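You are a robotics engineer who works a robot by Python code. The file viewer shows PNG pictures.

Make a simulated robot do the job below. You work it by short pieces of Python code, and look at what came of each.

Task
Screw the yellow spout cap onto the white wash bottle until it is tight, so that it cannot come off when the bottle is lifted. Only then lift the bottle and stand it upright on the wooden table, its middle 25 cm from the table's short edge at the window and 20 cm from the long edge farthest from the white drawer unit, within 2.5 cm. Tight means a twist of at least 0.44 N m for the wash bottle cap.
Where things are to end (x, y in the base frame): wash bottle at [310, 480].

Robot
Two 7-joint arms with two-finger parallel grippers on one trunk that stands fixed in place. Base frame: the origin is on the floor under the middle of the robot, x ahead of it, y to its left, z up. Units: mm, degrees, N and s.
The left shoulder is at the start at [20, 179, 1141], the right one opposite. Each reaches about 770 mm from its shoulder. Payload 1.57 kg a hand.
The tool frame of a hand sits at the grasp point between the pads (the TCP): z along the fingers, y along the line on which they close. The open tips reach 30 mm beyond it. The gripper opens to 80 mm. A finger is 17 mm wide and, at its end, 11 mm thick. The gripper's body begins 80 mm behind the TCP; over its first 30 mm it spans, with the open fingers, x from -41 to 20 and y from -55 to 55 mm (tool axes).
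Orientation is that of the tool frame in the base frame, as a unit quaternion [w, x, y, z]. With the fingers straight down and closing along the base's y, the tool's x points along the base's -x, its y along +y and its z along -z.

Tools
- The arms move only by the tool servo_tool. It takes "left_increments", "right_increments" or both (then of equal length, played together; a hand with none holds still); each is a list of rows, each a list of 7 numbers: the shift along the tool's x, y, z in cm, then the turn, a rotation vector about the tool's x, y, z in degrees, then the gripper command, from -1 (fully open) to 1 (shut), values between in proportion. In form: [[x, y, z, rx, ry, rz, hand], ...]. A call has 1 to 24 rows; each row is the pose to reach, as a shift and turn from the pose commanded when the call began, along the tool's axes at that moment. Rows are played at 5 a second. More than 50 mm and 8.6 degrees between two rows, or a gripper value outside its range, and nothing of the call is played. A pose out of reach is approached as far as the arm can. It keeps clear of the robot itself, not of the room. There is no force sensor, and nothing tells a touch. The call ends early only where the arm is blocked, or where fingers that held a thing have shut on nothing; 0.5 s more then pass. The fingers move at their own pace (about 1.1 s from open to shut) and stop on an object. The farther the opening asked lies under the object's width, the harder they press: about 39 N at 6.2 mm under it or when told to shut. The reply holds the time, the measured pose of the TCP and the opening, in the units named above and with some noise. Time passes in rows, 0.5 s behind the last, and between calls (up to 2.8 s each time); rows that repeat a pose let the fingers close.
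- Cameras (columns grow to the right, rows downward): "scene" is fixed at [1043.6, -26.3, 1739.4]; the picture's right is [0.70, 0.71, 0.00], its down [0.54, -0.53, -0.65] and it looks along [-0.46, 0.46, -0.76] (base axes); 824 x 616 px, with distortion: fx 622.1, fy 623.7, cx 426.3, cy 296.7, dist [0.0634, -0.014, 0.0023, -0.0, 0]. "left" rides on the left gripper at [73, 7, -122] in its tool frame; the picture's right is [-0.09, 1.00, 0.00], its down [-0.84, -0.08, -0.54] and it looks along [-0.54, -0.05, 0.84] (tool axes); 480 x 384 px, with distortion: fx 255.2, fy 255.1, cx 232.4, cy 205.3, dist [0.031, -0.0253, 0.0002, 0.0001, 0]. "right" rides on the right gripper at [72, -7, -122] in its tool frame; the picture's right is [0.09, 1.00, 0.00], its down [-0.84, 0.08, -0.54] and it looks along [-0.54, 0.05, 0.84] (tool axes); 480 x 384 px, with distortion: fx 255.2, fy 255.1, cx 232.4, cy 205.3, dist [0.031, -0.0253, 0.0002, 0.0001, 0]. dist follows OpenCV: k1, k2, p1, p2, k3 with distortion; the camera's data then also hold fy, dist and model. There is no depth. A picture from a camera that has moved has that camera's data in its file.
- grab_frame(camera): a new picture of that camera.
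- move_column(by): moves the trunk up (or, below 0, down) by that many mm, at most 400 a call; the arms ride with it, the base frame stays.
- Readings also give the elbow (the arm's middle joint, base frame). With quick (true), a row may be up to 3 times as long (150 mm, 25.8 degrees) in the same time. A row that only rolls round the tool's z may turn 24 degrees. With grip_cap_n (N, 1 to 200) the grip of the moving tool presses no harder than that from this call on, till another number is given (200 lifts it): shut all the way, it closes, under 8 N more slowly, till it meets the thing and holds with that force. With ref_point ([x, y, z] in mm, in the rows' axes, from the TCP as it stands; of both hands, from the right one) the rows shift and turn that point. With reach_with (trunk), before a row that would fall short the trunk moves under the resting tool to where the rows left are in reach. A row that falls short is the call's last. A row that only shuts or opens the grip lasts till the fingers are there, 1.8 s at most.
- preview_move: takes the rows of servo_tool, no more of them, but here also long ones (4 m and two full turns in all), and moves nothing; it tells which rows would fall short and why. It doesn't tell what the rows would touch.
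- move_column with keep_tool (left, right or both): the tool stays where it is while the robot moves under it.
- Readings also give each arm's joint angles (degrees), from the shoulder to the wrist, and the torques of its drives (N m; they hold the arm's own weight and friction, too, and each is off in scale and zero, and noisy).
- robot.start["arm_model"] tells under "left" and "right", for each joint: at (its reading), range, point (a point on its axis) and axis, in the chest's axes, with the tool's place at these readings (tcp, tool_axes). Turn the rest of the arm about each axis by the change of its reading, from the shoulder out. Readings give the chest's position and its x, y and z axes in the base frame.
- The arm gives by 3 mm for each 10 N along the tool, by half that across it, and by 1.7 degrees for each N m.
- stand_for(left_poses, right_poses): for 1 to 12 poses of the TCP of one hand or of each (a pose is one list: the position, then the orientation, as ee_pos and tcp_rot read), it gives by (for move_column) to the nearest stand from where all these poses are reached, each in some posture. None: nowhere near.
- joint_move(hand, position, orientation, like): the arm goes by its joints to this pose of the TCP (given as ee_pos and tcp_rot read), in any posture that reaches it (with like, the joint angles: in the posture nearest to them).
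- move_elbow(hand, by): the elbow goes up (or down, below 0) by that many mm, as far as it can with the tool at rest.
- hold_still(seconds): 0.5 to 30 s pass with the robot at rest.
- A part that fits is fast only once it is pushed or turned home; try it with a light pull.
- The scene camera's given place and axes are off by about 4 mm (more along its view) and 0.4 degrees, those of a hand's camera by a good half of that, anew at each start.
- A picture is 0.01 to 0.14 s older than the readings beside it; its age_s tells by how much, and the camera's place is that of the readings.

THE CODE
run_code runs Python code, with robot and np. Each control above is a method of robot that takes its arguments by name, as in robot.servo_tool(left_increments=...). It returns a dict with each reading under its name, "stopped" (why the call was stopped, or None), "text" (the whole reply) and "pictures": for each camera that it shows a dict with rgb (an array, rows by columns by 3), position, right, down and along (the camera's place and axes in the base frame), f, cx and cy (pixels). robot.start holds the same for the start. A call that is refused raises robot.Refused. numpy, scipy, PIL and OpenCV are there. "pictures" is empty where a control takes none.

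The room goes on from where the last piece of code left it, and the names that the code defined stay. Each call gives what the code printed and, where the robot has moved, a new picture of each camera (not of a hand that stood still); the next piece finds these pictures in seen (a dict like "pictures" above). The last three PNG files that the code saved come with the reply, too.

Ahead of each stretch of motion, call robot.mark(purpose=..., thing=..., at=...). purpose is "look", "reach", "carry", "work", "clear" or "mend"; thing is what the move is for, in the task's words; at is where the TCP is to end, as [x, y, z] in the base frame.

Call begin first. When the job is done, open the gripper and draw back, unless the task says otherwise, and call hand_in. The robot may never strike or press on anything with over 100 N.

Request:
begin()

```text
The code runs in /workdir/runs/start0.
t: 0.0
left_ee_pos: [263.7, 377.8, 1056.4]
left_tcp_rot: [-0.001, 0.0, 1.0, 0.001]
left_gripper_width: 80.0
left_joint angles: [21.3, 115.7, -12.7, 118.0, 115.8, -87.8, 19.8]
left_joint torques: [5.02, 8.61, 4.16, -1.84, 0.11, 0.0, 0.07]
left_elbow: [4.4, 442.9, 1265.5]
right_ee_pos: [394.5, 69.0, 1117.4]
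right_tcp_rot: [-0.001, -0.001, 1.0, 0.0]
right_gripper_width: 79.9
right_joint angles: [114.2, 3.5, -86.7, 71.8, -68.1, 101.6, -108.7]
right_joint torques: [11.91, 1.88, 4.06, -2.38, -0.06, -0.05, -0.11]
right_elbow: [286.7, -167.4, 1261.3]
trunk travel left (down, up): [-195.0, 375.0]
chest position: [-1.0, -0.1, 1141.8]
chest axes: [[1.0, 0.0, 0.0], [0.0, 1.0, 0.0], [0.0, 0.0, 1.0]]
at 0 s; pictures: scene, right, left
```

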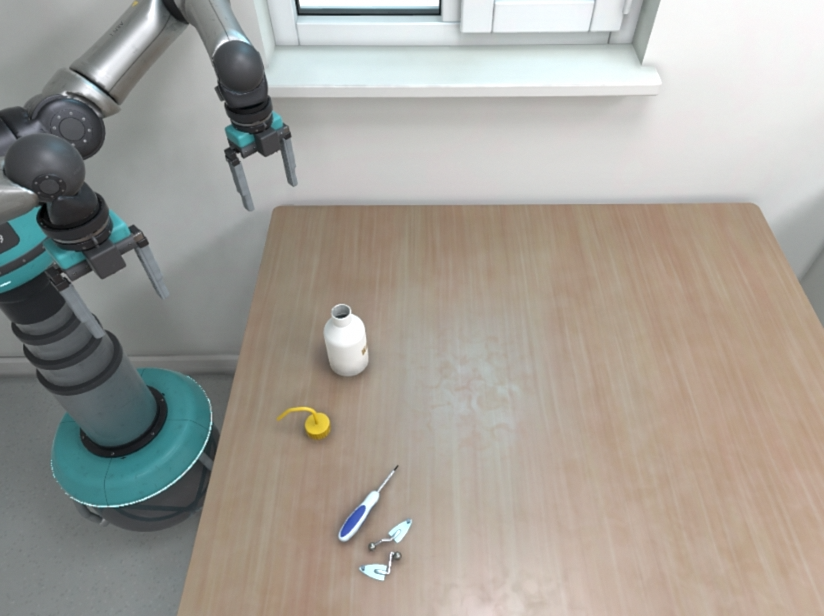

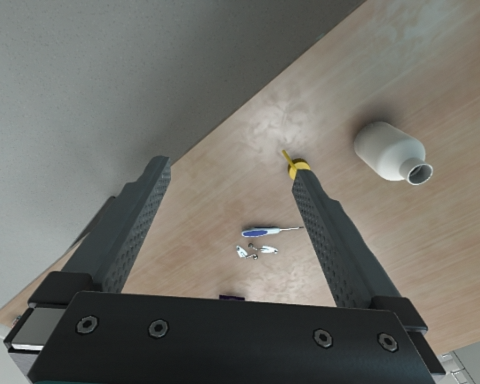

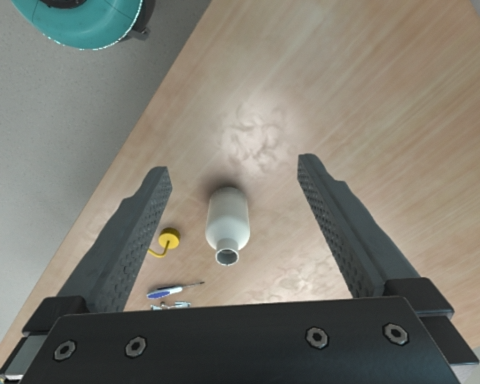

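```python
import cv2, json
from PIL import Image
S=robot.start
print(S.keys())
for k,v in S.items():
    if k not in('pictures','text'): print(k,v)
for c,p in S['pictures'].items():
    print(c,{k:(v if k!='rgb' else v.shape) for k,v in p.items()})
def crop(p,x0,y0,x1,y1,s,name):
    im=p['rgb'] if isinstance(p,dict) else p
    Image.fromarray(np.asarray(im)[y0:y1,x0:x1].astype(np.uint8)).resize(((x1-x0)*s,(y1-y0)*s),Image.BICUBIC).save(name)
P0=S['pictures']
crop(P0['scene'],260,290,400,450,6,'a.png')
crop(P0['left'],130,170,270,290,7,'b.png')
crop(P0['right'],270,110,450,200,6,'c.png')
```

```text
dict_keys(['stopped', 'text', 't', 'left_ee_pos', 'left_tcp_rot', 'left_gripper_width', 'left_joint angles', 'left_joint torques', 'left_elbow', 'right_ee_pos', 'right_tcp_rot', 'right_gripper_width', 'right_joint angles', 'right_joint torques', 'right_elbow', 'trunk travel left (down, up)', 'chest position', 'chest axes', 'pictures', 'arm_model'])
stopped None
t 0.0
left_ee_pos [263.7, 377.8, 1056.4]
left_tcp_rot [-0.001, 0.0, 1.0, 0.001]
left_gripper_width 80.0
left_joint angles [21.3, 115.7, -12.7, 118.0, 115.8, -87.8, 19.8]
left_joint torques [5.02, 8.61, 4.16, -1.84, 0.11, 0.0, 0.07]
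left_elbow [4.4, 442.9, 1265.5]
right_ee_pos [394.5, 69.0, 1117.4]
right_tcp_rot [-0.001, -0.001, 1.0, 0.0]
right_gripper_width 79.9
right_joint angles [114.2, 3.5, -86.7, 71.8, -68.1, 101.6, -108.7]
right_joint torques [11.91, 1.88, 4.06, -2.38, -0.06, -0.05, -0.11]
right_elbow [286.7, -167.4, 1261.3]
trunk travel left (down, up) [-195.0, 375.0]
chest position [-1.0, -0.1, 1141.8]
chest axes [[1.0, 0.0, 0.0], [0.0, 1.0, 0.0], [0.0, 0.0, 1.0]]
arm_model {'left': {'at': [21.34, 115.66, -12.7, 117.98, 115.84, -87.77, 19.83], 'range': [[-66.0, 170.0], [-23.0, 147.0], [-147.0, 147.0], [2.0, 144.0], [-164.0, 164.0], [-115.0, 115.0], [-172.0, 172.0]], 'point': [[20.0, 113.2, 0.0], [20.0, 179.2, 0.0], [6.2, 258.0, 35.2], [1.9, 444.4, 122.3], [91.8, 439.0, 131.3], [263.6, 377.1, 124.2], [263.7, 377.1, 69.2]], 'axis': [[0.0, -1.0, 0.0], [0.9314, 0.0, 0.3639], [0.1576, -0.9014, -0.4034], [0.1153, 0.4225, -0.899], [-0.94, 0.3389, 0.0387], [-0.3391, -0.9407, -0.0007], [-0.0004, -0.0006, 1.0]], 'slides': [False, False, False, False, False, False, False], 'tcp': [263.7, 377.2, -85.8], 'tool_axes': [[-1.0, -0.0001, -0.0004], [-0.0001, 1.0, 0.0006], [0.0004, 0.0006, -1.0]]}, 'right': {'at': [114.23, 3.46, -86.68, 71.79, -68.11, 101.63, -108.71], 'range': [[-66.0, 170.0], [-23.0, 147.0], [-147.0, 147.0], [2.0, 144.0], [-164.0, 164.0], [-115.0, 115.0], [-172.0, 172.0]], 'point': [[20.0, -113.2, 0.0], [20.0, -179.2, 0.0], [99.5, -184.5, 35.8], [285.9, -168.6, 121.5], [337.2, -99.2, 149.2], [394.5, 70.4, 186.0], [394.5, 70.4, 131.0]], 'axis': [[0.0, -1.0, 0.0], [0.4105, 0.0, -0.9119], [0.9102, -0.0603, 0.4097], [-0.4129, -0.0578, 0.9089], [0.314, 0.9277, 0.2017], [-0.9472, 0.3206, 0.0002], [-0.0001, 0.0002, -1.0]], 'slides': [False, False, False, False, False, False, False], 'tcp': [394.5,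 70.4, -24.0], 'tool_axes': [[-1.0, -0.0003, 0.0001], [-0.0003, 1.0, 0.0002], [-0.0001, 0.0002, -1.0]]}}
scene {'position': array([1043.6,  -26.3, 1739.4]), 'right': array([0.7025, 0.7117, 0.    ]), 'down': array([ 0.5418, -0.5348, -0.6484]), 'along': array([-0.4615,  0.4555, -0.7613]), 'f': 622.1, 'cx': 426.3, 'cy': 296.7, 'fy': 623.7, 'dist': array([ 0.0634, -0.014 ,  0.0023, -0.    ,  0.    ]), 'model': 'radial', 'age_s': 0.061, 'rgb': (616, 824, 3)}
right {'position': array([ 321.5,   65.3, 1238.3]), 'right': array([-0.092 ,  0.9957,  0.0015]), 'down': array([0.8372, 0.0765, 0.5416]), 'along': array([ 0.5392,  0.051 , -0.8406]), 'f': 255.2, 'cx': 232.4, 'cy': 205.3, 'fy': 255.1, 'dist': array([ 0.031 , -0.0253,  0.0002,  0.0001,  0.    ]), 'model': 'radial', 'age_s': 0.044, 'rgb': (384, 480, 3)}
left {'position': array([ 191.1,  383.7, 1175.4]), 'right': array([0.092 , 0.9958, 0.0012]), 'down': array([ 0.8373, -0.0781,  0.5412]), 'along': array([ 0.5389, -0.0488, -0.8409]), 'f': 255.2, 'cx': 232.4, 'cy': 205.3, 'fy': 255.1, 'dist': array([ 0.031 , -0.0253,  0.0002,  0.0001,  0.    ]), 'model': 'radial', 'age_s': 0.041, 'rgb': (384, 480, 3)}
at 0 s; pictures: a.png, b.png, c.png
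```

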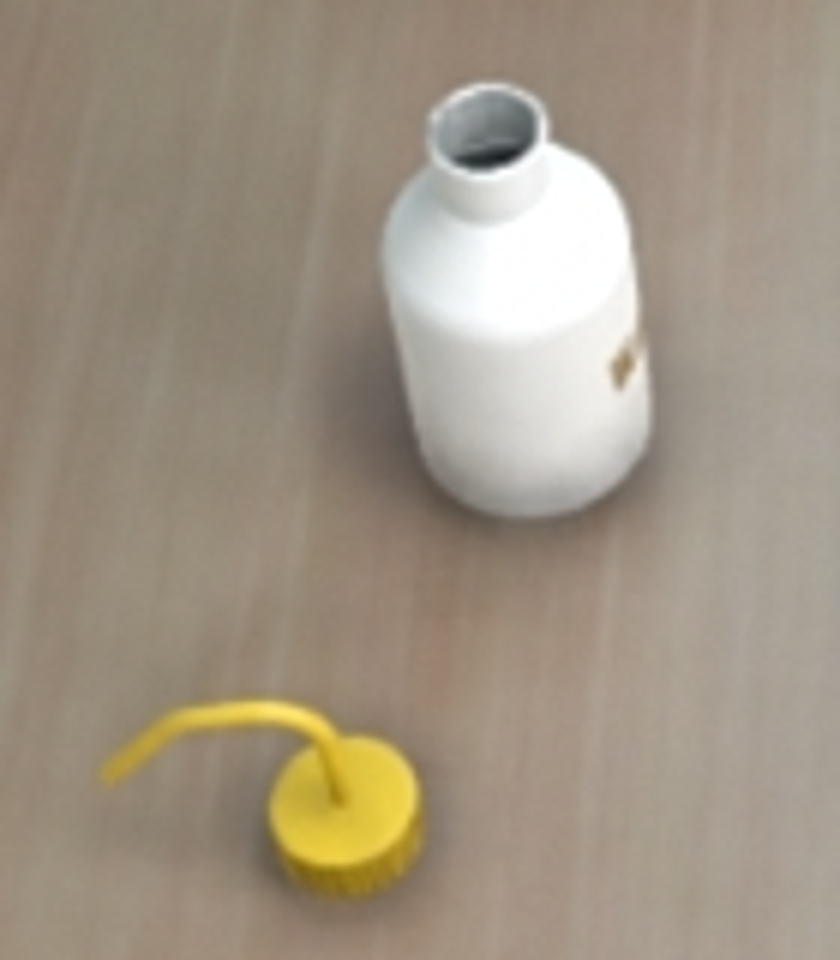

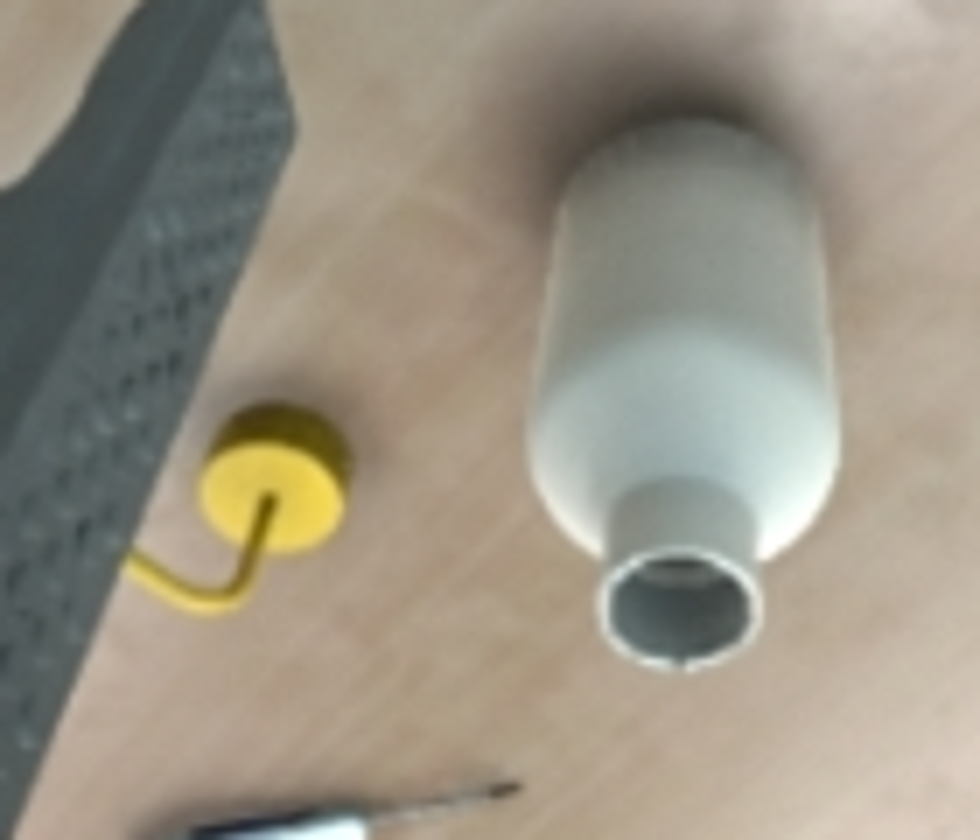

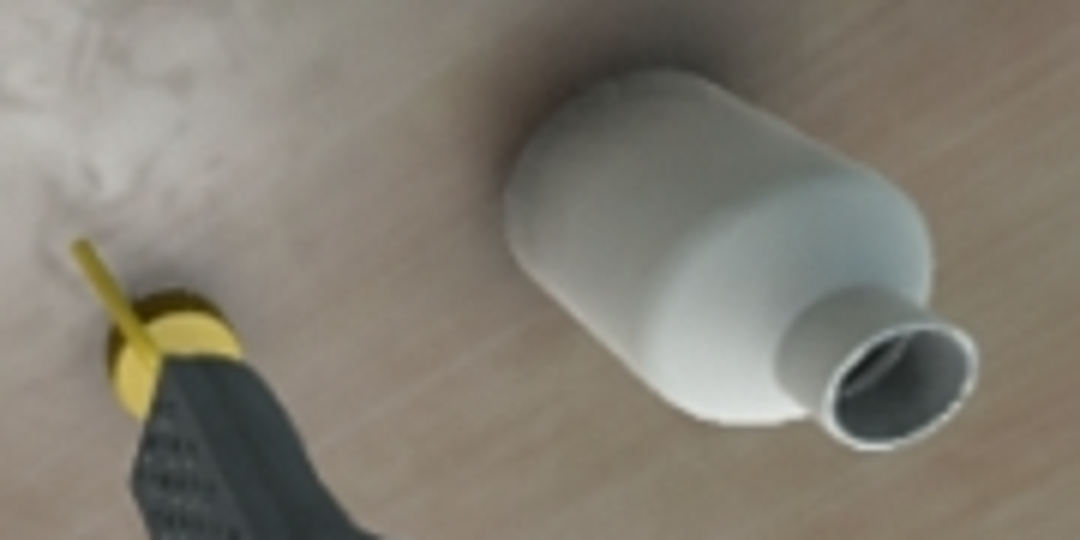

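```python
from scipy.spatial.transform import Rotation as Rot
from scipy.optimize import least_squares
def K(p): return np.array([[p['f'],0,p['cx']],[0,p.get('fy',p['f']),p['cy']],[0,0,1.]])
def Rc(p):
    R=np.array([p['right'],p['down'],p['along']],float)
    u,s,vt=np.linalg.svd(R); return u@vt
def ray(p,u,v):
    x=cv2.undistortPoints(np.array([[[u,v]]],float),K(p),np.array(p['dist'],float))[0,0]
    d=Rc(p).T@np.array([x[0],x[1],1]); return np.array(p['position'],float),d/np.linalg.norm(d)
def proj(p,X):
    X=np.atleast_2d(np.array(X,float)); Y=(X-p['position'])@Rc(p).T
    return cv2.projectPoints(Y,np.zeros(3),np.zeros(3),K(p),np.array(p['dist'],float))[0][:,0,:]
def tri(obs):
    A=np.zeros((3,3));b=np.zeros(3);rs=[]
    for p,u,v in obs:
        o,d=ray(p,u,v);M=np.eye(3)-np.outer(d,d);A+=M;b+=M@o;rs.append((o,M))
    X=np.linalg.solve(A,b)
    return X.round(1),[round(np.linalg.norm(M@(X-o)),1) for o,M in rs]
def onz(p,u,v,z):
    o,d=ray(p,u,v);return o+d*(z-o[2])/d[2]
def cc(x0,y0,s,u,v): return (x0+(u+.5)/s-.5,y0+(v+.5)/s-.5)
sc,le,ri=P0['scene'],P0['left'],P0['right']
A=lambda u,v:(sc,*cc(260,290,6,u,v));B=lambda u,v:(le,*cc(130,170,7,u,v));C=lambda u,v:(ri,*cc(270,110,6,u,v))
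print('mouth',tri([A(487,128),B(681,607),C(901,386)]))
print('mouth LR',tri([B(681,607),C(901,386)]))
print('cap top',tri([A(343,801),B(272,497)]))
print('spout tip',tri([A(106,778),C(78,245)]))
print('screwdriver tip',tri([(sc,398,465.5),B(520,787),(ri,303,227.5)]))
crop(sc,320,450,430,600,6,'a.png');crop(le,140,270,220,315,10,'b.png');crop(ri,220,215,310,270,10,'c.png')
```

```text
mouth (array([456.2, 349.1, 901.6]), [np.float64(2.8), np.float64(2.7), np.float64(2.7)])
mouth LR (array([459.2, 351.6, 898.2]), [np.float64(1.4), np.float64(1.4)])
cap top (array([526.3, 218.2, 767.7]), [np.float64(1.5), np.float64(1.5)])
spout tip (array([482.3, 171.2, 787.5]), [np.float64(2.4), np.float64(2.4)])
screwdriver tip (array([678. , 268.7, 753.2]), [np.float64(0.8), np.float64(1.5), np.float64(1.8)])
at 0 s; pictures: a.png, b.png, c.png
```

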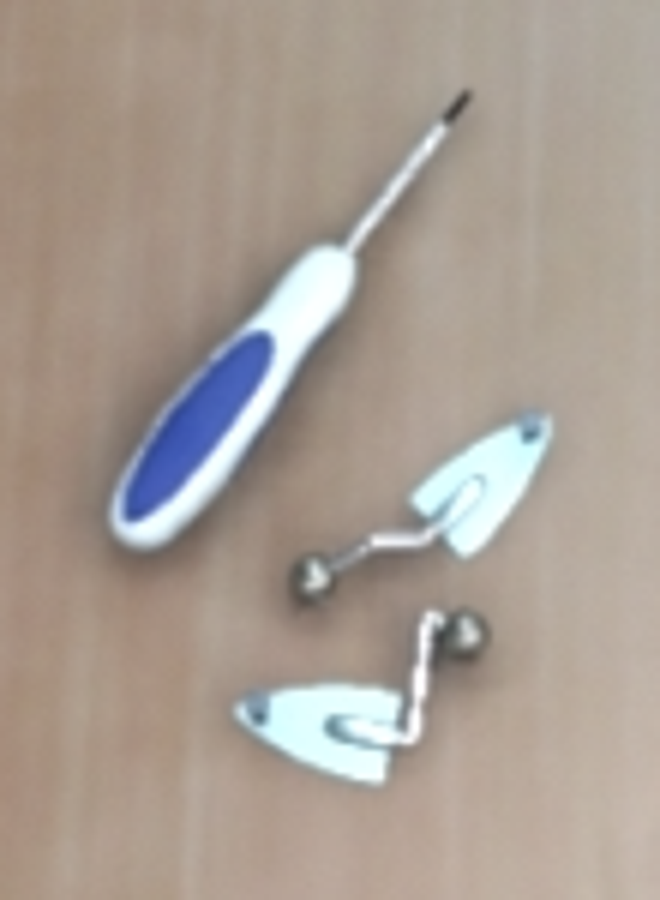

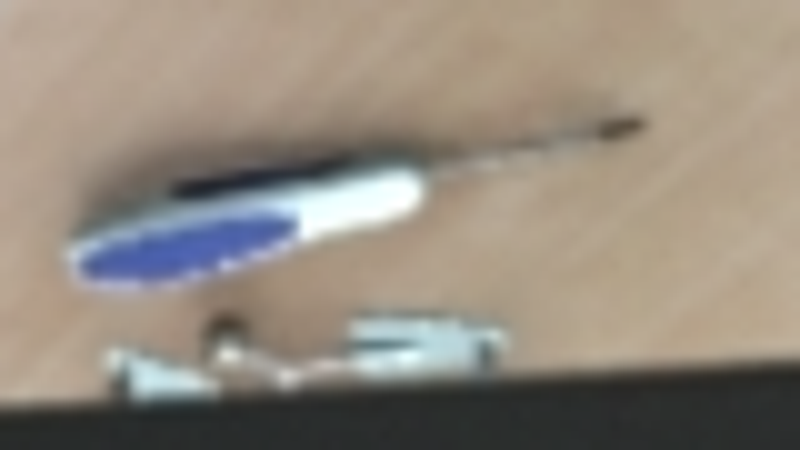

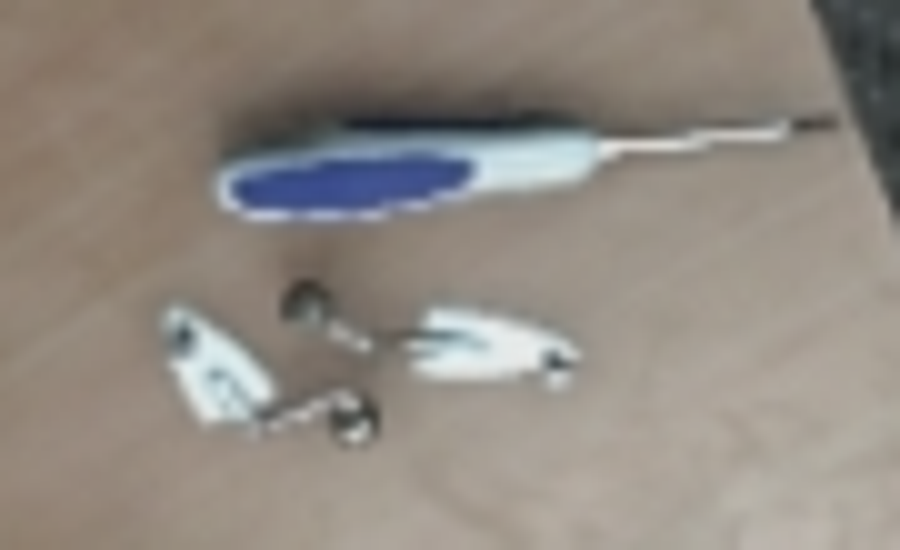

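```python
def grab(c,n=5):
    ps=[robot.grab_frame(camera=c)['pictures'][c] for _ in range(n)]
    p=dict(ps[0]); p['rgb']=np.mean([q['rgb'].astype(float) for q in ps],0)
    for k in('position','right','down','along'): p[k]=np.mean([q[k] for q in ps],0)
    return p
G0={c:grab(c) for c in('scene','left','right')}
for c in G0: print(c,G0[c]['position'],G0[c]['along'])
sc,le,ri=G0['scene'],G0['left'],G0['right']
for z in (745,750):
    print(z,[onz(sc,u,v,z).round() for u,v in[(273,206),(757,203),(178,615),(823,325)]])
print('left edge',[onz(le,u,v,748).round() for u,v in[(212,0),(100,182),(0,340)]])
print('right edge',[onz(ri,u,v,748).round() for u,v in[(366,0),(172,164)]])
print('sill',[[onz(sc,u,v,z).round() for u,v in[(270,87),(662,84),(275,46)]] for z in(850,900,950)])
print('wall foot',[onz(sc,u,v,0).round() for u,v in[(10,376),(230,373)]])
D=lambda u,v:(sc,*cc(320,450,6,u,v));E=lambda u,v:(le,*cc(140,270,10,u,v));F=lambda u,v:(ri,*cc(220,215,10,u,v))
print(tri([D(467,92),E(645,122),F(836,123)]))
print(tri([D(531,428),E(488,350),F(556,362)]))
print(tri([D(258,711),E(120,378),F(181,337)]))
print(tri([D(312,578),E(226,342),F(306,305)]))
# sizes
for nm,a,b,z in[('mouth sc',A(427,135),A(548,122),900),('mouth le',B(600,607),B(763,607),900),('cap sc',A(269,805),A(419,797),767),('cap le',B(199,490),B(346,503),767),('body le',B(528,440),B(842,440),850),('body sc',A(382,255),A(634,235),850)]:
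    pa,pb=onz(*a,z),onz(*b,z);print(nm,np.linalg.norm(pa-pb).round(1),((pa+pb)/2).round(1))
print(proj(sc,[310,480,748]))
crop(sc,260,290,400,450,6,'a.png')
crop(le,130,170,270,290,7,'b.png')
```

```text
scene [1043.6  -26.3 1739.4] [-0.4615  0.4555 -0.7613]
left [ 191.1  383.7 1175.4] [ 0.5389 -0.0488 -0.8409]
right [ 321.5   65.3 1238.3] [ 0.5392  0.051  -0.8406]
745 [array([-18., 508., 745.]), array([ 782., 1330.,  745.]), array([ 616., -106.,  745.]), array([1044., 1077.,  745.])]
750 [array([-13., 505., 750.]), array([ 784., 1323.,  750.]), array([ 618., -106.,  750.]), array([1044., 1071.,  750.])]
left edge [array([145., 362., 748.]), array([390., 117., 748.]), array([ 878., -378.,  748.])]
right edge [array([253., 261., 748.]), array([546., -38., 748.])]
sill [[array([-290.,  719.,  850.]), array([ 418., 1451.,  850.]), array([-452.,  852.,  850.])], [array([-215.,  677.,  900.]), array([ 454., 1368.,  900.]), array([-368.,  803.,  900.])], [array([-140.,  635.,  950.]), array([ 489., 1285.,  950.]), array([-284.,  754.,  950.])]]
wall foot [array([-721., -180.,   -0.]), array([-232.,  321.,    0.])]
(array([676.6, 268.9, 753.1]), [np.float64(1.0), np.float64(1.5), np.float64(1.5)])
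(array([757.2, 216.2, 754.6]), [np.float64(0.6), np.float64(1.1), np.float64(1.4)])
(array([758.9, 119.6, 754.2]), [np.float64(0.4), np.float64(0.8), np.float64(0.5)])
(array([745. , 150.3, 755.1]), [np.float64(0.3), np.float64(0.4), np.float64(0.5)])
mouth sc 34.8 [453.7 347.5 900. ]
mouth le 34.2 [455.7 351.5 900. ]
cap sc 43.2 [525.5 217.2 767. ]
cap le 43.2 [527.3 219.6 767. ]
body le 73.0 [451.2 351.9 850. ]
body sc 74.9 [457.5 345.7 850. ]
[[353.40609462 284.74428843]]
at 0 s; pictures: a.png, b.png
```

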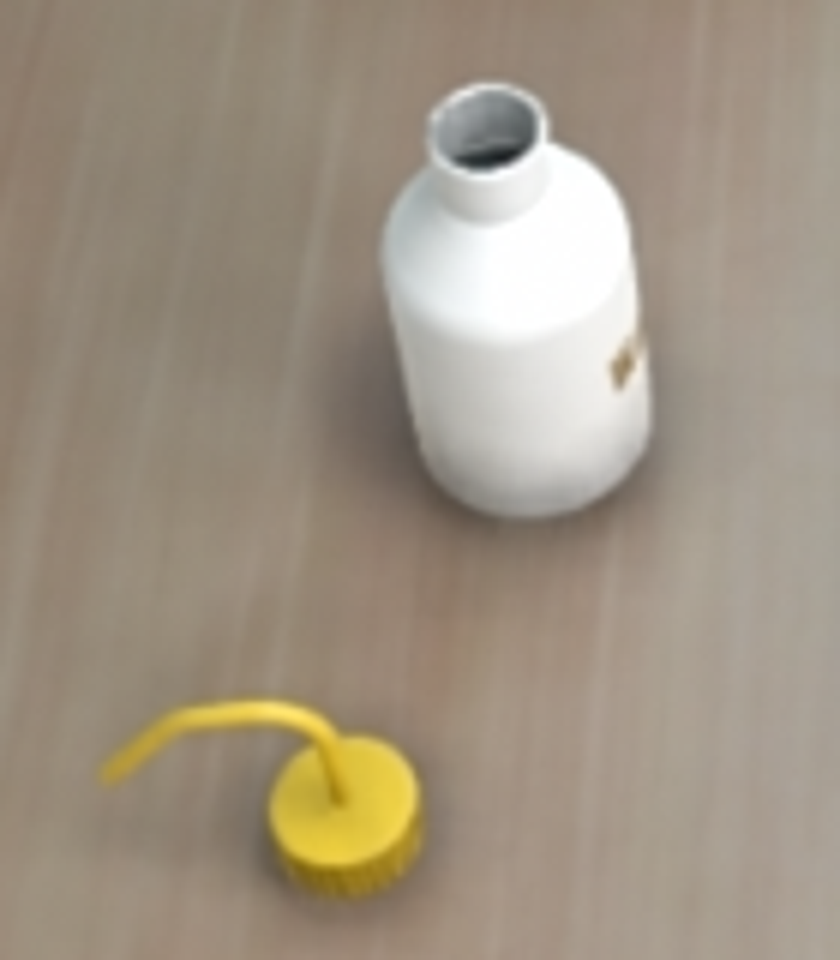

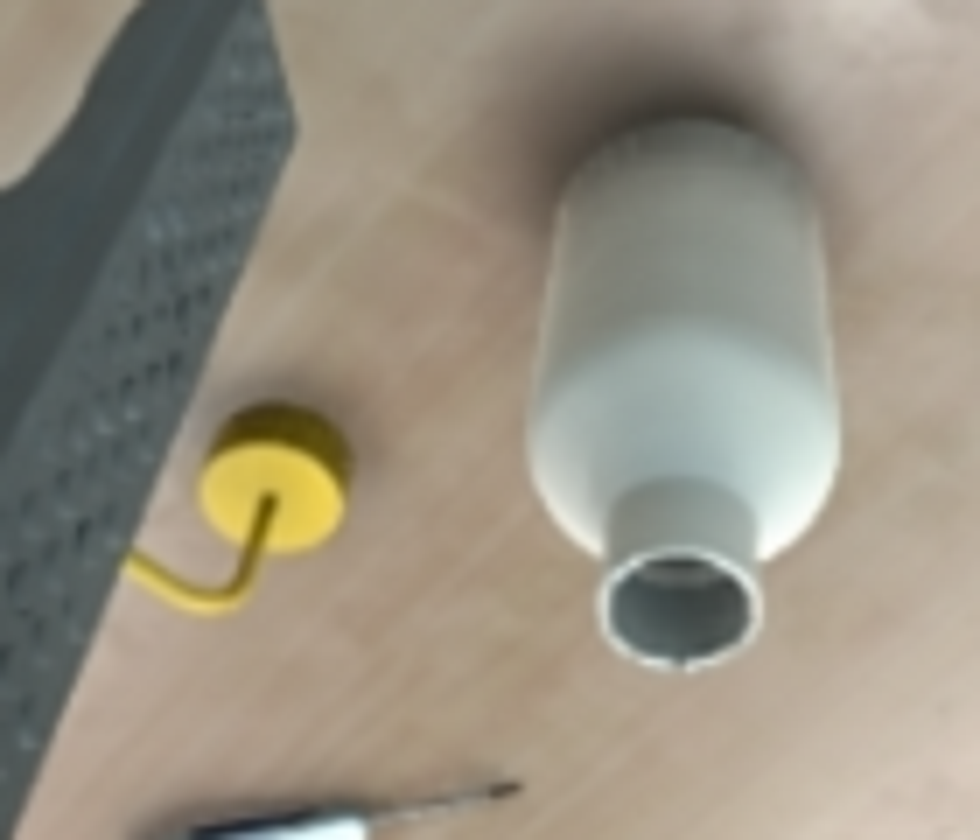

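```python
def q2R(q): return Rot.from_quat([q[1],q[2],q[3],q[0]]).as_matrix()
def R2q(R):
    q=Rot.from_matrix(R).as_quat();return [float(q[3]),float(q[0]),float(q[1]),float(q[2])]
def Rdown(yaw):
    a=np.radians(yaw);x=np.array([np.cos(a),np.sin(a),0]);z=np.array([0,0,-1.]);return np.c_[x,np.cross(z,x),z]
def Rside(yaw,tilt):
    a,t=np.radians([yaw,tilt]);h=np.array([np.cos(a),np.sin(a),0]);up=np.array([0,0,1.])
    z=h*np.cos(t)-up*np.sin(t);x=up*np.cos(t)+h*np.sin(t);return np.c_[x,np.cross(z,x),z]
AM=S['arm_model']
def fk(h,q,chest):
    m=AM[h];R=np.eye(3);t=np.zeros(3);pts=[];axs=[]
    for i in range(7):
        a=np.array(m['axis'][i]);a/=np.linalg.norm(a);p=np.array(m['point'][i])
        pts.append(R@p+t+chest);axs.append(R@a)
        Ri=Rot.from_rotvec(a*np.radians(q[i]-m['at'][i])).as_matrix()
        t=t+R@(p-Ri@p);R=R@Ri
    return R@np.array(m['tcp'])+t+chest,R@np.array(m['tool_axes']).T,np.array(pts),np.array(axs)
def ik(h,p,R,q0,chest):
    lo,hi=np.array(AM[h]['range']).T
    def f(q):
        a,b,_,_=fk(h,q,chest);return np.r_[a-p,Rot.from_matrix(b@R.T).as_rotvec()*300,0.01*(q-q0)]
    r=least_squares(f,np.clip(q0,lo+.1,hi-.1),bounds=(lo,hi));return r.x,np.linalg.norm(r.fun[:6])
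pose=lambda p,R:[float(v) for v in p]+R2q(R)
L=[pose([527,219,783],Rdown(250)),pose([457,351,960],Rdown(330)),pose([457,351,912],Rdown(180))]
Rr=[pose([457,351,830],Rside(55,0))]
print(robot.stand_for(left_poses=L,right_poses=Rr)['text'])
print(robot.stand_for(left_poses=L,right_poses=Rr+[pose([310,480,830],Rside(70,0))])['text'])
np.set_printoptions(suppress=True,precision=2,linewidth=160)
for dz in(-80,-110,-140):
    ch=np.array([-1,0,1141.8+dz]);print('dz',dz)
    for nm,h,p,R,q0 in[('cap','left',[527,219,783],Rdown(250),[60,90,-50,50,110,-80,90]),('above','left',[457,351,960],Rdown(330),[60,90,-50,60,110,-90,160]),('on','left',[457,351,912],Rdown(330),[60,90,-50,60,110,-90,160]),
        ('hold','right',[457,351,830],Rside(55,0),[70,-10,-80,50,0,20,0]),('hold65','right',[457,351,830],Rside(65,0),[70,-10,-80,50,0,20,0]),('hold75','right',[457,351,830],Rside(75,0),[70,-10,-80,50,0,20,0]),('end','right',[310,480,830],Rside(70,0),[70,-10,-80,50,0,20,0])]:
        q,e=ik(h,np.array(p,float),R,np.array(q0,float),ch);print(' ',nm,q.round(),round(e,1),fk(h,q,ch)[2][3].round())
```

```text
by: -100.0
by: None
dz -80
  cap [ 76.  32. -76.  60.  76. -89.  96.] 0.0 [ 273.  312. 1004.]
  above [  88.   54.  -64.   74.   81. -113.  168.] 0.0 [ 211.  400. 1068.]
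  on [  81.   56.  -64.   77.   81. -107.  168.] 0.0 [ 203.  406. 1047.]
  hold [  67.  -21. -114.   50.  -54.  -33.  -39.] 0.0 [256. -51. 948.]
  hold65 [  71.  -22. -123.   45.  -74.  -31.   -8.] 0.0 [262. -49. 963.]
  hold75 [  51.  -23.  -65.   31.  -26.   27. -119.] 0.0 [228. -42. 909.]
  end [ 44. -23. -90.  62. -55. -15. -79.] 56.9 [199. -39. 878.]
dz -110
  cap [ 79.  33. -75.  61.  78. -93.  97.] 0.0 [274. 315. 987.]
  above [  95.   53.  -68.   70.   84. -115.  167.] 0.0 [ 214.  395. 1059.]
  on [  86.   55.  -64.   75.   81. -111.  168.] 0.0 [ 208.  402. 1030.]
  hold [  71.  -19. -112.   57.  -46.  -34.  -46.] 0.0 [268. -60. 936.]
  hold65 [  73.  -18. -113.   52.  -72.  -26.  -19.] 0.0 [273. -67. 941.]
  hold75 [  52.  -19.  -64.   42.  -38.   21. -104.] 0.0 [235. -59. 876.]
  end [ 48. -23. -90.  65. -43. -17. -88.] 53.5 [211. -39. 861.]
dz -140
  cap [ 82.  33. -75.  62.  79. -96.  97.] 0.0 [276. 316. 971.]
  above [ 104.   51.  -77.   66.   89. -115.  166.] 0.0 [ 214.  390. 1057.]
  on [  90.   53.  -64.   72.   82. -115.  167.] 0.0 [ 214.  397. 1014.]
  hold [  77.  -18. -112.   62.  -38.  -35.  -50.] 0.0 [279. -65. 930.]
  hold65 [  73.  -14. -104.   58.  -66.  -20.  -32.] 0.0 [280. -81. 913.]
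  hold75 [ 55. -16. -67.  49. -44.  16. -92.] 0.0 [247. -72. 853.]
  end [ 53. -23. -90.  68. -34. -19. -93.] 51.5 [224. -39. 847.]
at 0 s; pictures: scene
```

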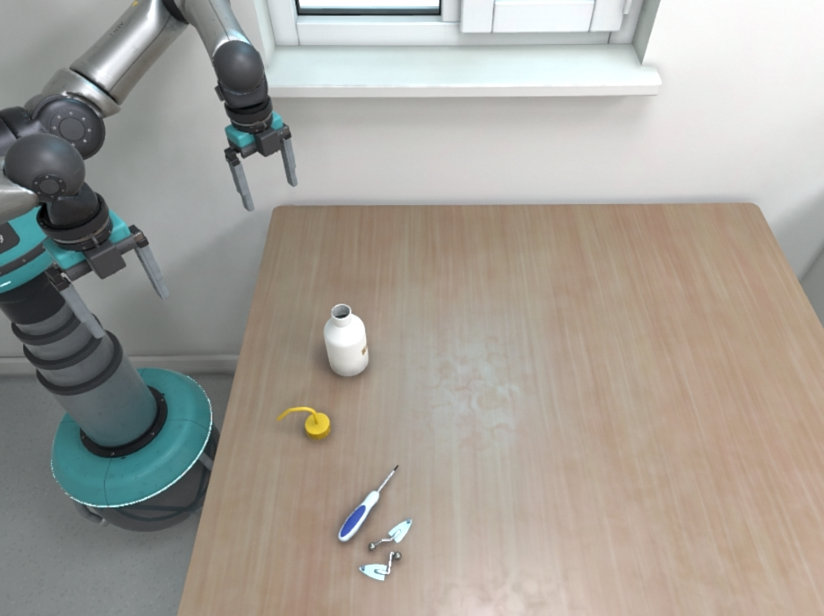

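```python
from scipy.spatial.transform import Slerp
CMD={'left':[np.array(S['left_ee_pos'],float),Rdown(180)],'right':[np.array(S['right_ee_pos'],float),Rdown(180)]}
def ease(n,r=0.25):
    t=np.linspace(0,1,2001);v=np.minimum(1,np.minimum(t,1-t)/r+0.08);s=np.cumsum(v);s=(s-s[0])/(s[-1]-s[0])
    return np.interp(np.arange(1,n+1)/n,t,s)
def bez(ps,s):
    ps=[np.array(p,float) for p in ps]
    while len(ps)>1: ps=[a*(1-s)+b*s for a,b in zip(ps,ps[1:])]
    return ps[0]
def path(h,pts,R1,n,r=0.25):
    p0,R0=CMD[h];R1=R0 if R1 is None else R1
    sl=Slerp([0,1],Rot.from_matrix([R0,R1]))
    return [(bez([p0]+list(pts),s),sl(min(s,1)).as_matrix()) for s in ease(n,r)]
def rows(h,poses,g):
    p0,R0=CMD[h];gs=g if hasattr(g,'__len__') else [g]*len(poses);out=[];prev=np.zeros(3)
    for (p,R),gg in zip(poses,gs):
        rv=Rot.from_matrix(R0.T@R).as_rotvec(degrees=True);n=np.linalg.norm(rv)
        if n>1e-6:
            alt=rv*(1-360/n)
            if np.linalg.norm(alt-prev)<np.linalg.norm(rv-prev): rv=alt
        prev=rv;out.append([float(x) for x in np.r_[R0.T@(p-p0)/10,rv,gg]])
    return out
def yawof(q): R=q2R(q);return np.degrees(np.arctan2(R[1,0],R[0,0]))%360
def show(r):
    print('t',r['t'],'stopped',r['stopped'],'chest',r['chest position'])
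    for h in('left','right'):
        e=Rot.from_matrix(q2R(r[h+'_tcp_rot'])@CMD[h][1].T).as_rotvec(degrees=True)
        print(h,r[h+'_ee_pos'],'err',np.array(r[h+'_ee_pos'])-CMD[h][0],'rot err',e,'w',r[h+'_gripper_width'])
        print('   q',r[h+'_joint angles'],'tau',r[h+'_joint torques'],'elbow',r[h+'_elbow'])
LOG=[]
def go(left=None,right=None,gl=-1,gr=-1,**kw):
    a={}
    if left: a['left_increments']=rows('left',left,gl)
    if right: a['right_increments']=rows('right',right,gr)
    r=robot.servo_tool(**a,**kw)
    if left: CMD['left']=list(left[-1])
    if right: CMD['right']=list(right[-1])
    LOG.append(r);show(r)
    if r['stopped']: print(r['text'])
    return r
# bottle profile
def oncyl(p,u,v,c,rad):
    o,d=ray(p,u,v);a=d[:2]@d[:2];b=2*d[:2]@(o[:2]-c);k=(o[:2]-c)@(o[:2]-c)-rad**2
    return o+d*(-b-np.sqrt(b*b-4*a*k))/2/a
c=np.array([457,351.])
print('shoulder',oncyl(*B(685,320),c,36),'foot',oncyl(*B(688,117),c,34),'neck foot',oncyl(*B(682,476),c,17))
robot.mark(purpose='reach',thing='yellow spout cap and white wash bottle',at=[527,219,880])
r=robot.move_column(by=-80)
dz=r['chest position'][2]-S['chest position'][2];print(dz)
for h in CMD: CMD[h][0]=CMD[h][0]+[0,0,dz]
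show(r)
YR=58;hR=np.array([np.cos(np.radians(YR)),np.sin(np.radians(YR)),0])
pre=np.array([457,351,833.])-95*hR
PR=path('right',[[385,170,900],pre],Rside(YR,0),24,0.2)
PL=path('left',[[440,240,985],[527,219,960],[527,219,870]],Rdown(245),24,0.2)
print(robot.preview_move(left_increments=rows('left',PL,-1),right_increments=rows('right',PR,-1))['text'])
ch=np.array(r['chest position']);ql=np.array(r['left_joint angles']);qr=np.array(r['right_joint angles'])
for i in range(24):
    ql,el=ik('left',*PL[i],ql,ch);qr,er=ik('right',*PR[i],qr,ch)
    if i%3==2: print(i,PL[i][0].round(),ql.round(),round(el),'|',PR[i][0].round(),qr.round(),round(er),fk('right',qr,ch)[2][5].round())
```

```text
shoulder [421.22 354.93 844.41] foot [423.14 354.04 744.82] neck foot [440.1  352.82 876.18]
-80.5
t 1.5 stopped None chest [-0.3, -1.1, 1061.3]
left [264.1, 379.1, 976.8] err [0.4 1.3 0.9] rot err [ 0.11 -0.    0.  ] w 80.0
   q [21.4, 115.8, -12.6, 117.9, 116.0, -87.9, 19.8] tau [4.77, 8.18, 3.94, -1.53, 0.01, 0.09, 0.12] elbow [-2.7, 441.9, 1185.3]
right [394.3, 71.0, 1038.8] err [-0.2  2.   1.9] rot err [0.   0.11 0.23] w 79.9
   q [114.3, 3.4, -86.6, 71.7, -68.1, 101.7, -108.8] tau [11.51, 2.18, 3.65, -1.81, -0.09, -0.07, -0.06] elbow [285.2, -168.4, 1182.2]
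every row is in reach
2 [294. 355. 977.] [  5. 119.   1. 115. 119. -84.  26.] 0 | [ 393.   81. 1021.] [ 111.    5.  -86.   73.  -67.   97. -103.] 0 [ 404.   61. 1230.]
5 [359. 309. 977.] [-18. 132.  16. 106. 127. -74.  36.] 0 | [392. 109. 985.] [103.  10. -85.  79. -65.  83. -91.] 0 [ 417.   39. 1181.]
8 [416. 272. 972.] [-31. 143.  22.  94. 134. -71.  44.] 0 | [392. 140. 950.] [ 94.  15. -84.  86. -67.  66. -78.] 0 [ 418.   18. 1119.]
11 [462. 247. 960.] [-43. 147.  31.  82. 134. -73.  54.] 0 | [393. 170. 917.] [ 85.  18. -86.  92. -73.  46. -65.] 0 [ 405.    7. 1049.]
14 [495. 231. 942.] [-56. 147.  46.  72. 125. -79.  67.] 0 | [395. 200. 888.] [ 77.  19. -90.  96. -86.  23. -45.] 0 [379.  11. 977.]
17 [517. 222. 916.] [-66. 147.  58.  66. 116. -82.  78.] 3 | [399. 230. 862.] [  52.   13.  -74.   96. -127.   21.  -16.] 0 [345.  33. 909.]
20 [526. 219. 885.] [-66. 147.  52.  69. 118. -74.  87.] 15 | [404. 259. 841.] [  28.    0.  -58.   90. -149.   18.  -11.] 0 [310.  71. 853.]
23 [527. 219. 870.] [-66. 147.  49.  71. 119. -71.  91.] 18 | [407. 270. 833.] [  21.   -7.  -53.   86. -155.   13.  -12.] 0 [295.  92. 833.]
at 2 s; pictures: scene, right, left
```

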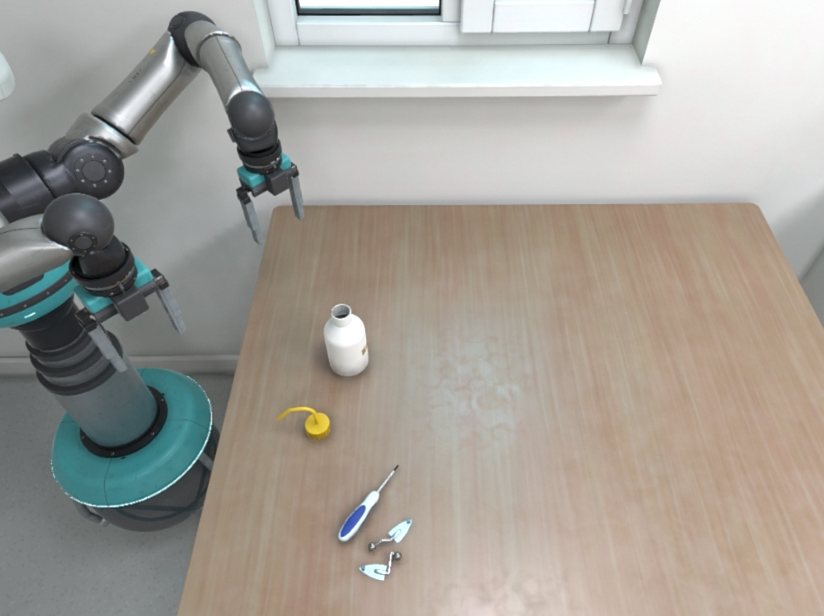

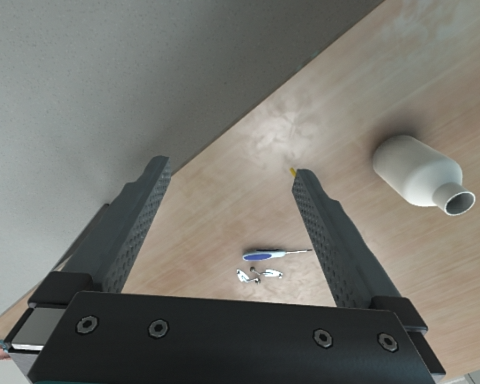

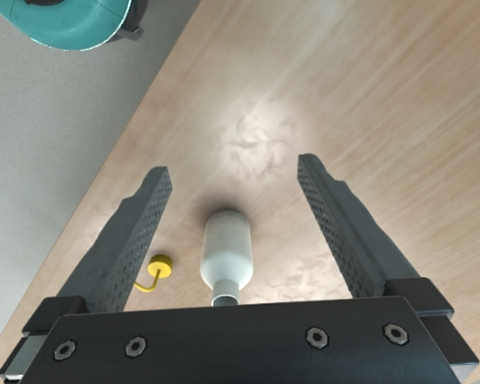

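```python
G1={c:grab(c,4) for c in('left','right')}
pre=np.array([457,351,830.])-95*hR
PR=path('right',[[385,170,900],pre],Rside(YR,0),24,0.2)
robot.mark(purpose='reach',thing='yellow spout cap (left hand) and white wash bottle (right hand)',at=[527,219,870])
r=go(left=PL,right=PR)
G2={c:grab(c,4) for c in('left','right','scene')}
crop(G2['left'],0,0,480,384,2,'a.png');crop(G2['right'],0,0,480,384,2,'b.png')
```

```text
t 2.8 stopped stopped in row 1 (left hand): the arm was blocked; the commanded pose is now the measured one chest [-0.5, 0.3, 1062.6]
left [263.7, 379.5, 977.2] err [-263.3  160.5  107.2] rot err [  0.23  -0.14 -64.89] w 80.0
   q [33.8, 100.3, -13.7, 118.1, 107.5, -103.5, 26.0] tau [4.91, 7.86, 4.51, -1.24, 0.17, 0.08, 0.03] elbow [18.2, 467.1, 1112.4]
right [394.2, 70.5, 1037.3] err [ -12.46 -199.94  207.3 ] rot err [-91.97 -51.1   92.26] w 79.9
   q [114.2, 3.5, -86.7, 71.9, -68.2, 101.5, -108.7] tau [11.91, 2.71, 3.93, -2.17, 0.02, 0.09, -0.05] elbow [285.4, -169.7, 1183.2]
t: 2.8
left_ee_pos: [263.7, 379.5, 977.2]
left_tcp_rot: [0.002, -0.001, 1.0, 0.001]
left_gripper_width: 80.0
left_joint angles: [33.8, 100.3, -13.7, 118.1, 107.5, -103.5, 26.0]
left_joint torques: [4.91, 7.86, 4.51, -1.24, 0.17, 0.08, 0.03]
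left_elbow: [18.2, 467.1, 1112.4]
right_ee_pos: [394.2, 70.5, 1037.3]
right_tcp_rot: [-0.001, -0.001, 1.0, 0.0]
right_gripper_width: 79.9
right_joint angles: [114.2, 3.5, -86.7, 71.9, -68.2, 101.5, -108.7]
right_joint torques: [11.91, 2.71, 3.93, -2.17, 0.02, 0.09, -0.05]
right_elbow: [285.4, -169.7, 1183.2]
left joints allow a turn about the tool's z of: [200.0, -170.0]
right joints allow a turn about the tool's z of: [310.0, -60.0]
trunk travel left (down, up): [-116.0, 454.0]
chest position: [-0.5, 0.3, 1062.6]
chest axes: [[1.0, 0.0, 0.0], [0.0, 1.0, 0.0002], [0.0, -0.0002, 1.0]]
stopped in row 1 (left hand): the arm was blocked; the commanded pose is now the measured one
at 3 s; pictures: scene, a.png, b.png
```

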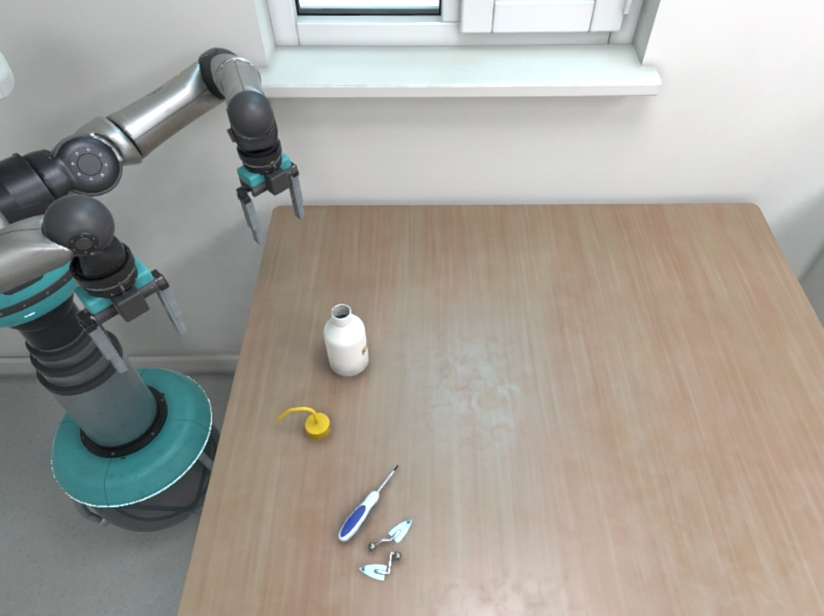

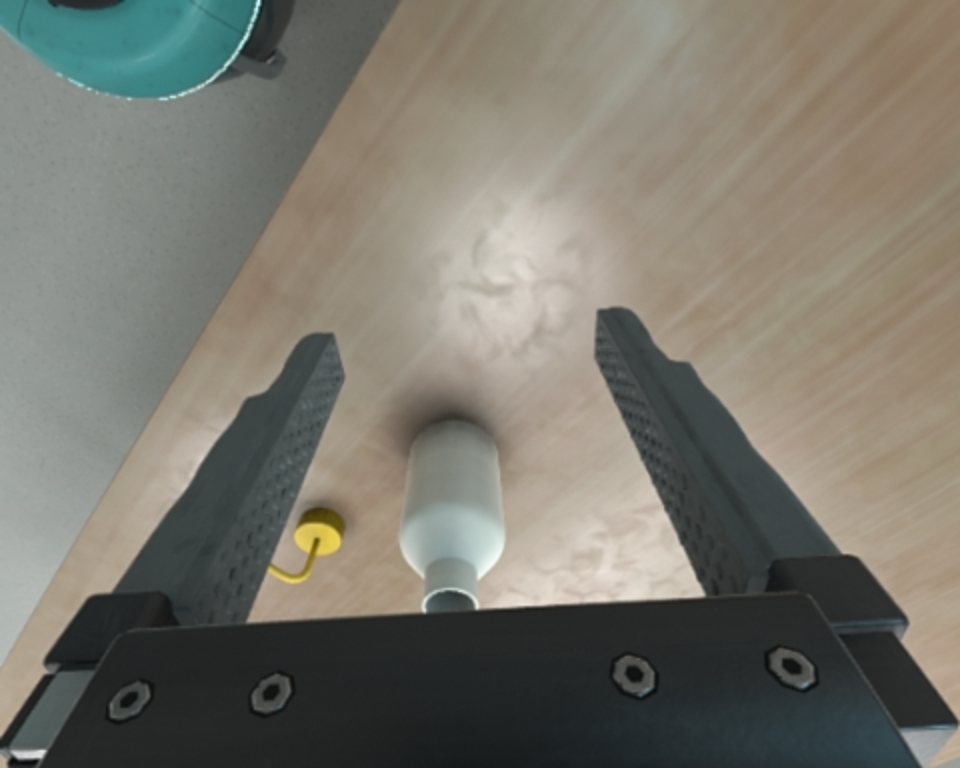

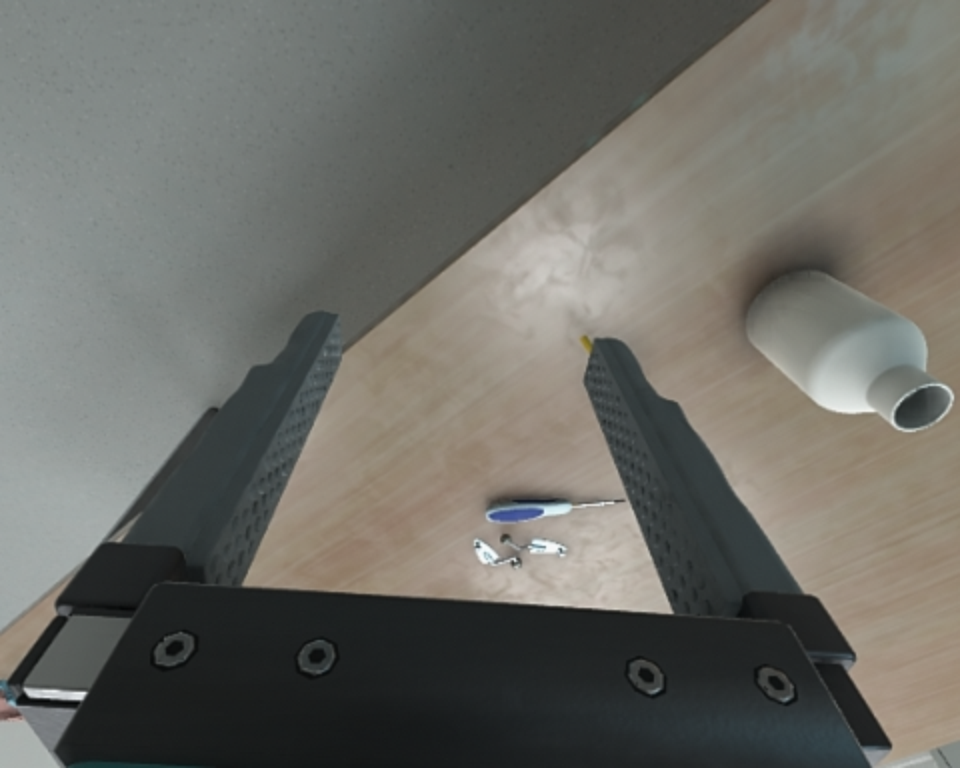

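```python
def sync(r,hs=('left','right')):
    for h in hs: CMD[h]=[np.array(r[h+'_ee_pos'],float),q2R(r[h+'_tcp_rot'])]
sync(r)
V=np.array([0.715,-0.699,0]);U=np.array([0.699,0.715,0])
def onv(p,u,v,vv):
    o,d=ray(p,u,v);return o+d*(vv-V@o)/(V@d)
for vw in(-385,-395,-410):
    a=onv(sc,640,65,vw);z=a[2]
    f=onz(sc,600,86,z);l=onz(sc,256,84,z)
    print(vw,'sill z',z.round(),'front v',(V@f).round(),'left end u',(U@l).round(),'bottom z',onv(sc,600,95,V@f)[2].round())
crop(G2['scene'],150,0,350,150,5,'a.png');crop(G2['scene'],560,0,760,150,5,'b.png')
ch=np.array(r['chest position']);q0=np.array(r['left_joint angles'])
print('now',fk('left',q0,ch)[2][3],V@fk('left',q0,ch)[2][3],U@fk('left',q0,ch)[2][3])
for tgt,like in[([527,219,880],[76,40,-70,62,76,-95,90]),([527,219,880],[95,40,-100,62,105,-90,90]),([527,219,880],[60,35,-45,62,55,-110,90])]:
    q1,e=ik('left',np.array(tgt,float),Rdown(245),np.array(like,float),ch);print(q1,e)
    for s in np.linspace(0,1,9):
        p,R,pts,_=fk('left',q0+(q1-q0)*s,ch);print('  ',p.round(),R[:,2],'elbow',pts[3].round(),'v',(V@pts[3]).round())
```

```text
-385 sill z 1090.0 front v -312.0 left end u 391.0 bottom z 1071.0
-395 sill z 1084.0 front v -321.0 left end u 388.0 bottom z 1065.0
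-410 sill z 1076.0 front v -335.0 left end u 384.0 bottom z 1057.0
now [  17.08  467.23 1115.71] -314.3808632050176 346.01207130414775
[  83.23   32.59  -69.78   61.79   76.92 -101.71   91.84] 0.00034926856348446587
   [263. 378. 977.] [ 0.  0. -1.] elbow [  17.  467. 1116.] v -314.0
   [295. 381. 955.] [ 0.03 -0.11 -0.99] elbow [  40.  471. 1079.] v -300.0
   [330. 375. 931.] [ 0.04 -0.19 -0.98] elbow [  71.  467. 1048.] v -276.0
   [366. 360. 907.] [ 0.04 -0.25 -0.97] elbow [ 106.  456. 1025.] v -243.0
   [403. 337. 888.] [ 0.02 -0.27 -0.96] elbow [ 145.  439. 1011.] v -203.0
   [438. 309. 874.] [-0.01 -0.25 -0.97] elbow [ 183.  415. 1006.] v -159.0
   [470. 277. 867.] [-0.02 -0.2  -0.98] elbow [ 220.  386. 1010.] v -112.0
   [500. 247. 869.] [-0.02 -0.12 -0.99] elbow [ 253.  352. 1022.] v -65.0
   [527. 219. 880.] [ 0. -0. -1.] elbow [ 279.  314. 1042.] v -20.0
[  98.55   33.63 -101.07   61.79   99.25  -87.85   92.3 ] 0.00018763807709445805
   [263. 378. 977.] [ 0.  0. -1.] elbow [  17.  467. 1116.] v -314.0
   [293. 370. 947.] [ 0.01 -0.16 -0.99] elbow [  40.  471. 1078.] v -301.0
   [326. 353. 918.] [-0.   -0.28 -0.96] elbow [  72.  467. 1049.] v -275.0
   [361. 326. 892.] [-0.03 -0.36 -0.93] elbow [ 109.  456. 1030.] v -240.0
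   [396. 295. 872.] [-0.06 -0.38 -0.92] elbow [ 150.  438. 1022.] v -199.0
   [429. 264. 859.] [-0.09 -0.36 -0.93] elbow [ 190.  414. 1025.] v -154.0
   [460. 239. 853.] [-0.1  -0.28 -0.95] elbow [ 226.  386. 1040.] v -108.0
   [493. 223. 859.] [-0.07 -0.16 -0.98] elbow [ 255.  353. 1064.] v -64.0
   [527. 219. 880.] [-0. -0. -1.] elbow [ 275.  318. 1096.] v -25.0
[  72.4    26.48  -44.52   61.79   56.02 -112.81   86.79] 0.0005453248567964219
   [263. 378. 977.] [ 0.  0. -1.] elbow [  17.  467. 1116.] v -314.0
   [299. 388. 961.] [ 0.06 -0.07 -1.  ] elbow [  43.  471. 1077.] v -299.0
   [337. 390. 941.] [ 0.09 -0.12 -0.99] elbow [  74.  466. 1043.] v -273.0
   [375. 381. 920.] [ 0.1  -0.16 -0.98] elbow [ 110.  454. 1016.] v -238.0
   [412. 363. 901.] [ 0.09 -0.18 -0.98] elbow [149. 434. 997.] v -197.0
   [447. 335. 886.] [ 0.07 -0.18 -0.98] elbow [187. 407. 986.] v -150.0
   [479. 301. 877.] [ 0.04 -0.15 -0.99] elbow [224. 373. 983.] v -101.0
   [506. 261. 874.] [ 0.01 -0.09 -1.  ] elbow [256. 334. 988.] v -51.0
   [527. 219. 880.] [ 0. -0. -1.] elbow [ 283.  292. 1000.] v -2.0
at 3 s; pictures: a.png, b.png
```

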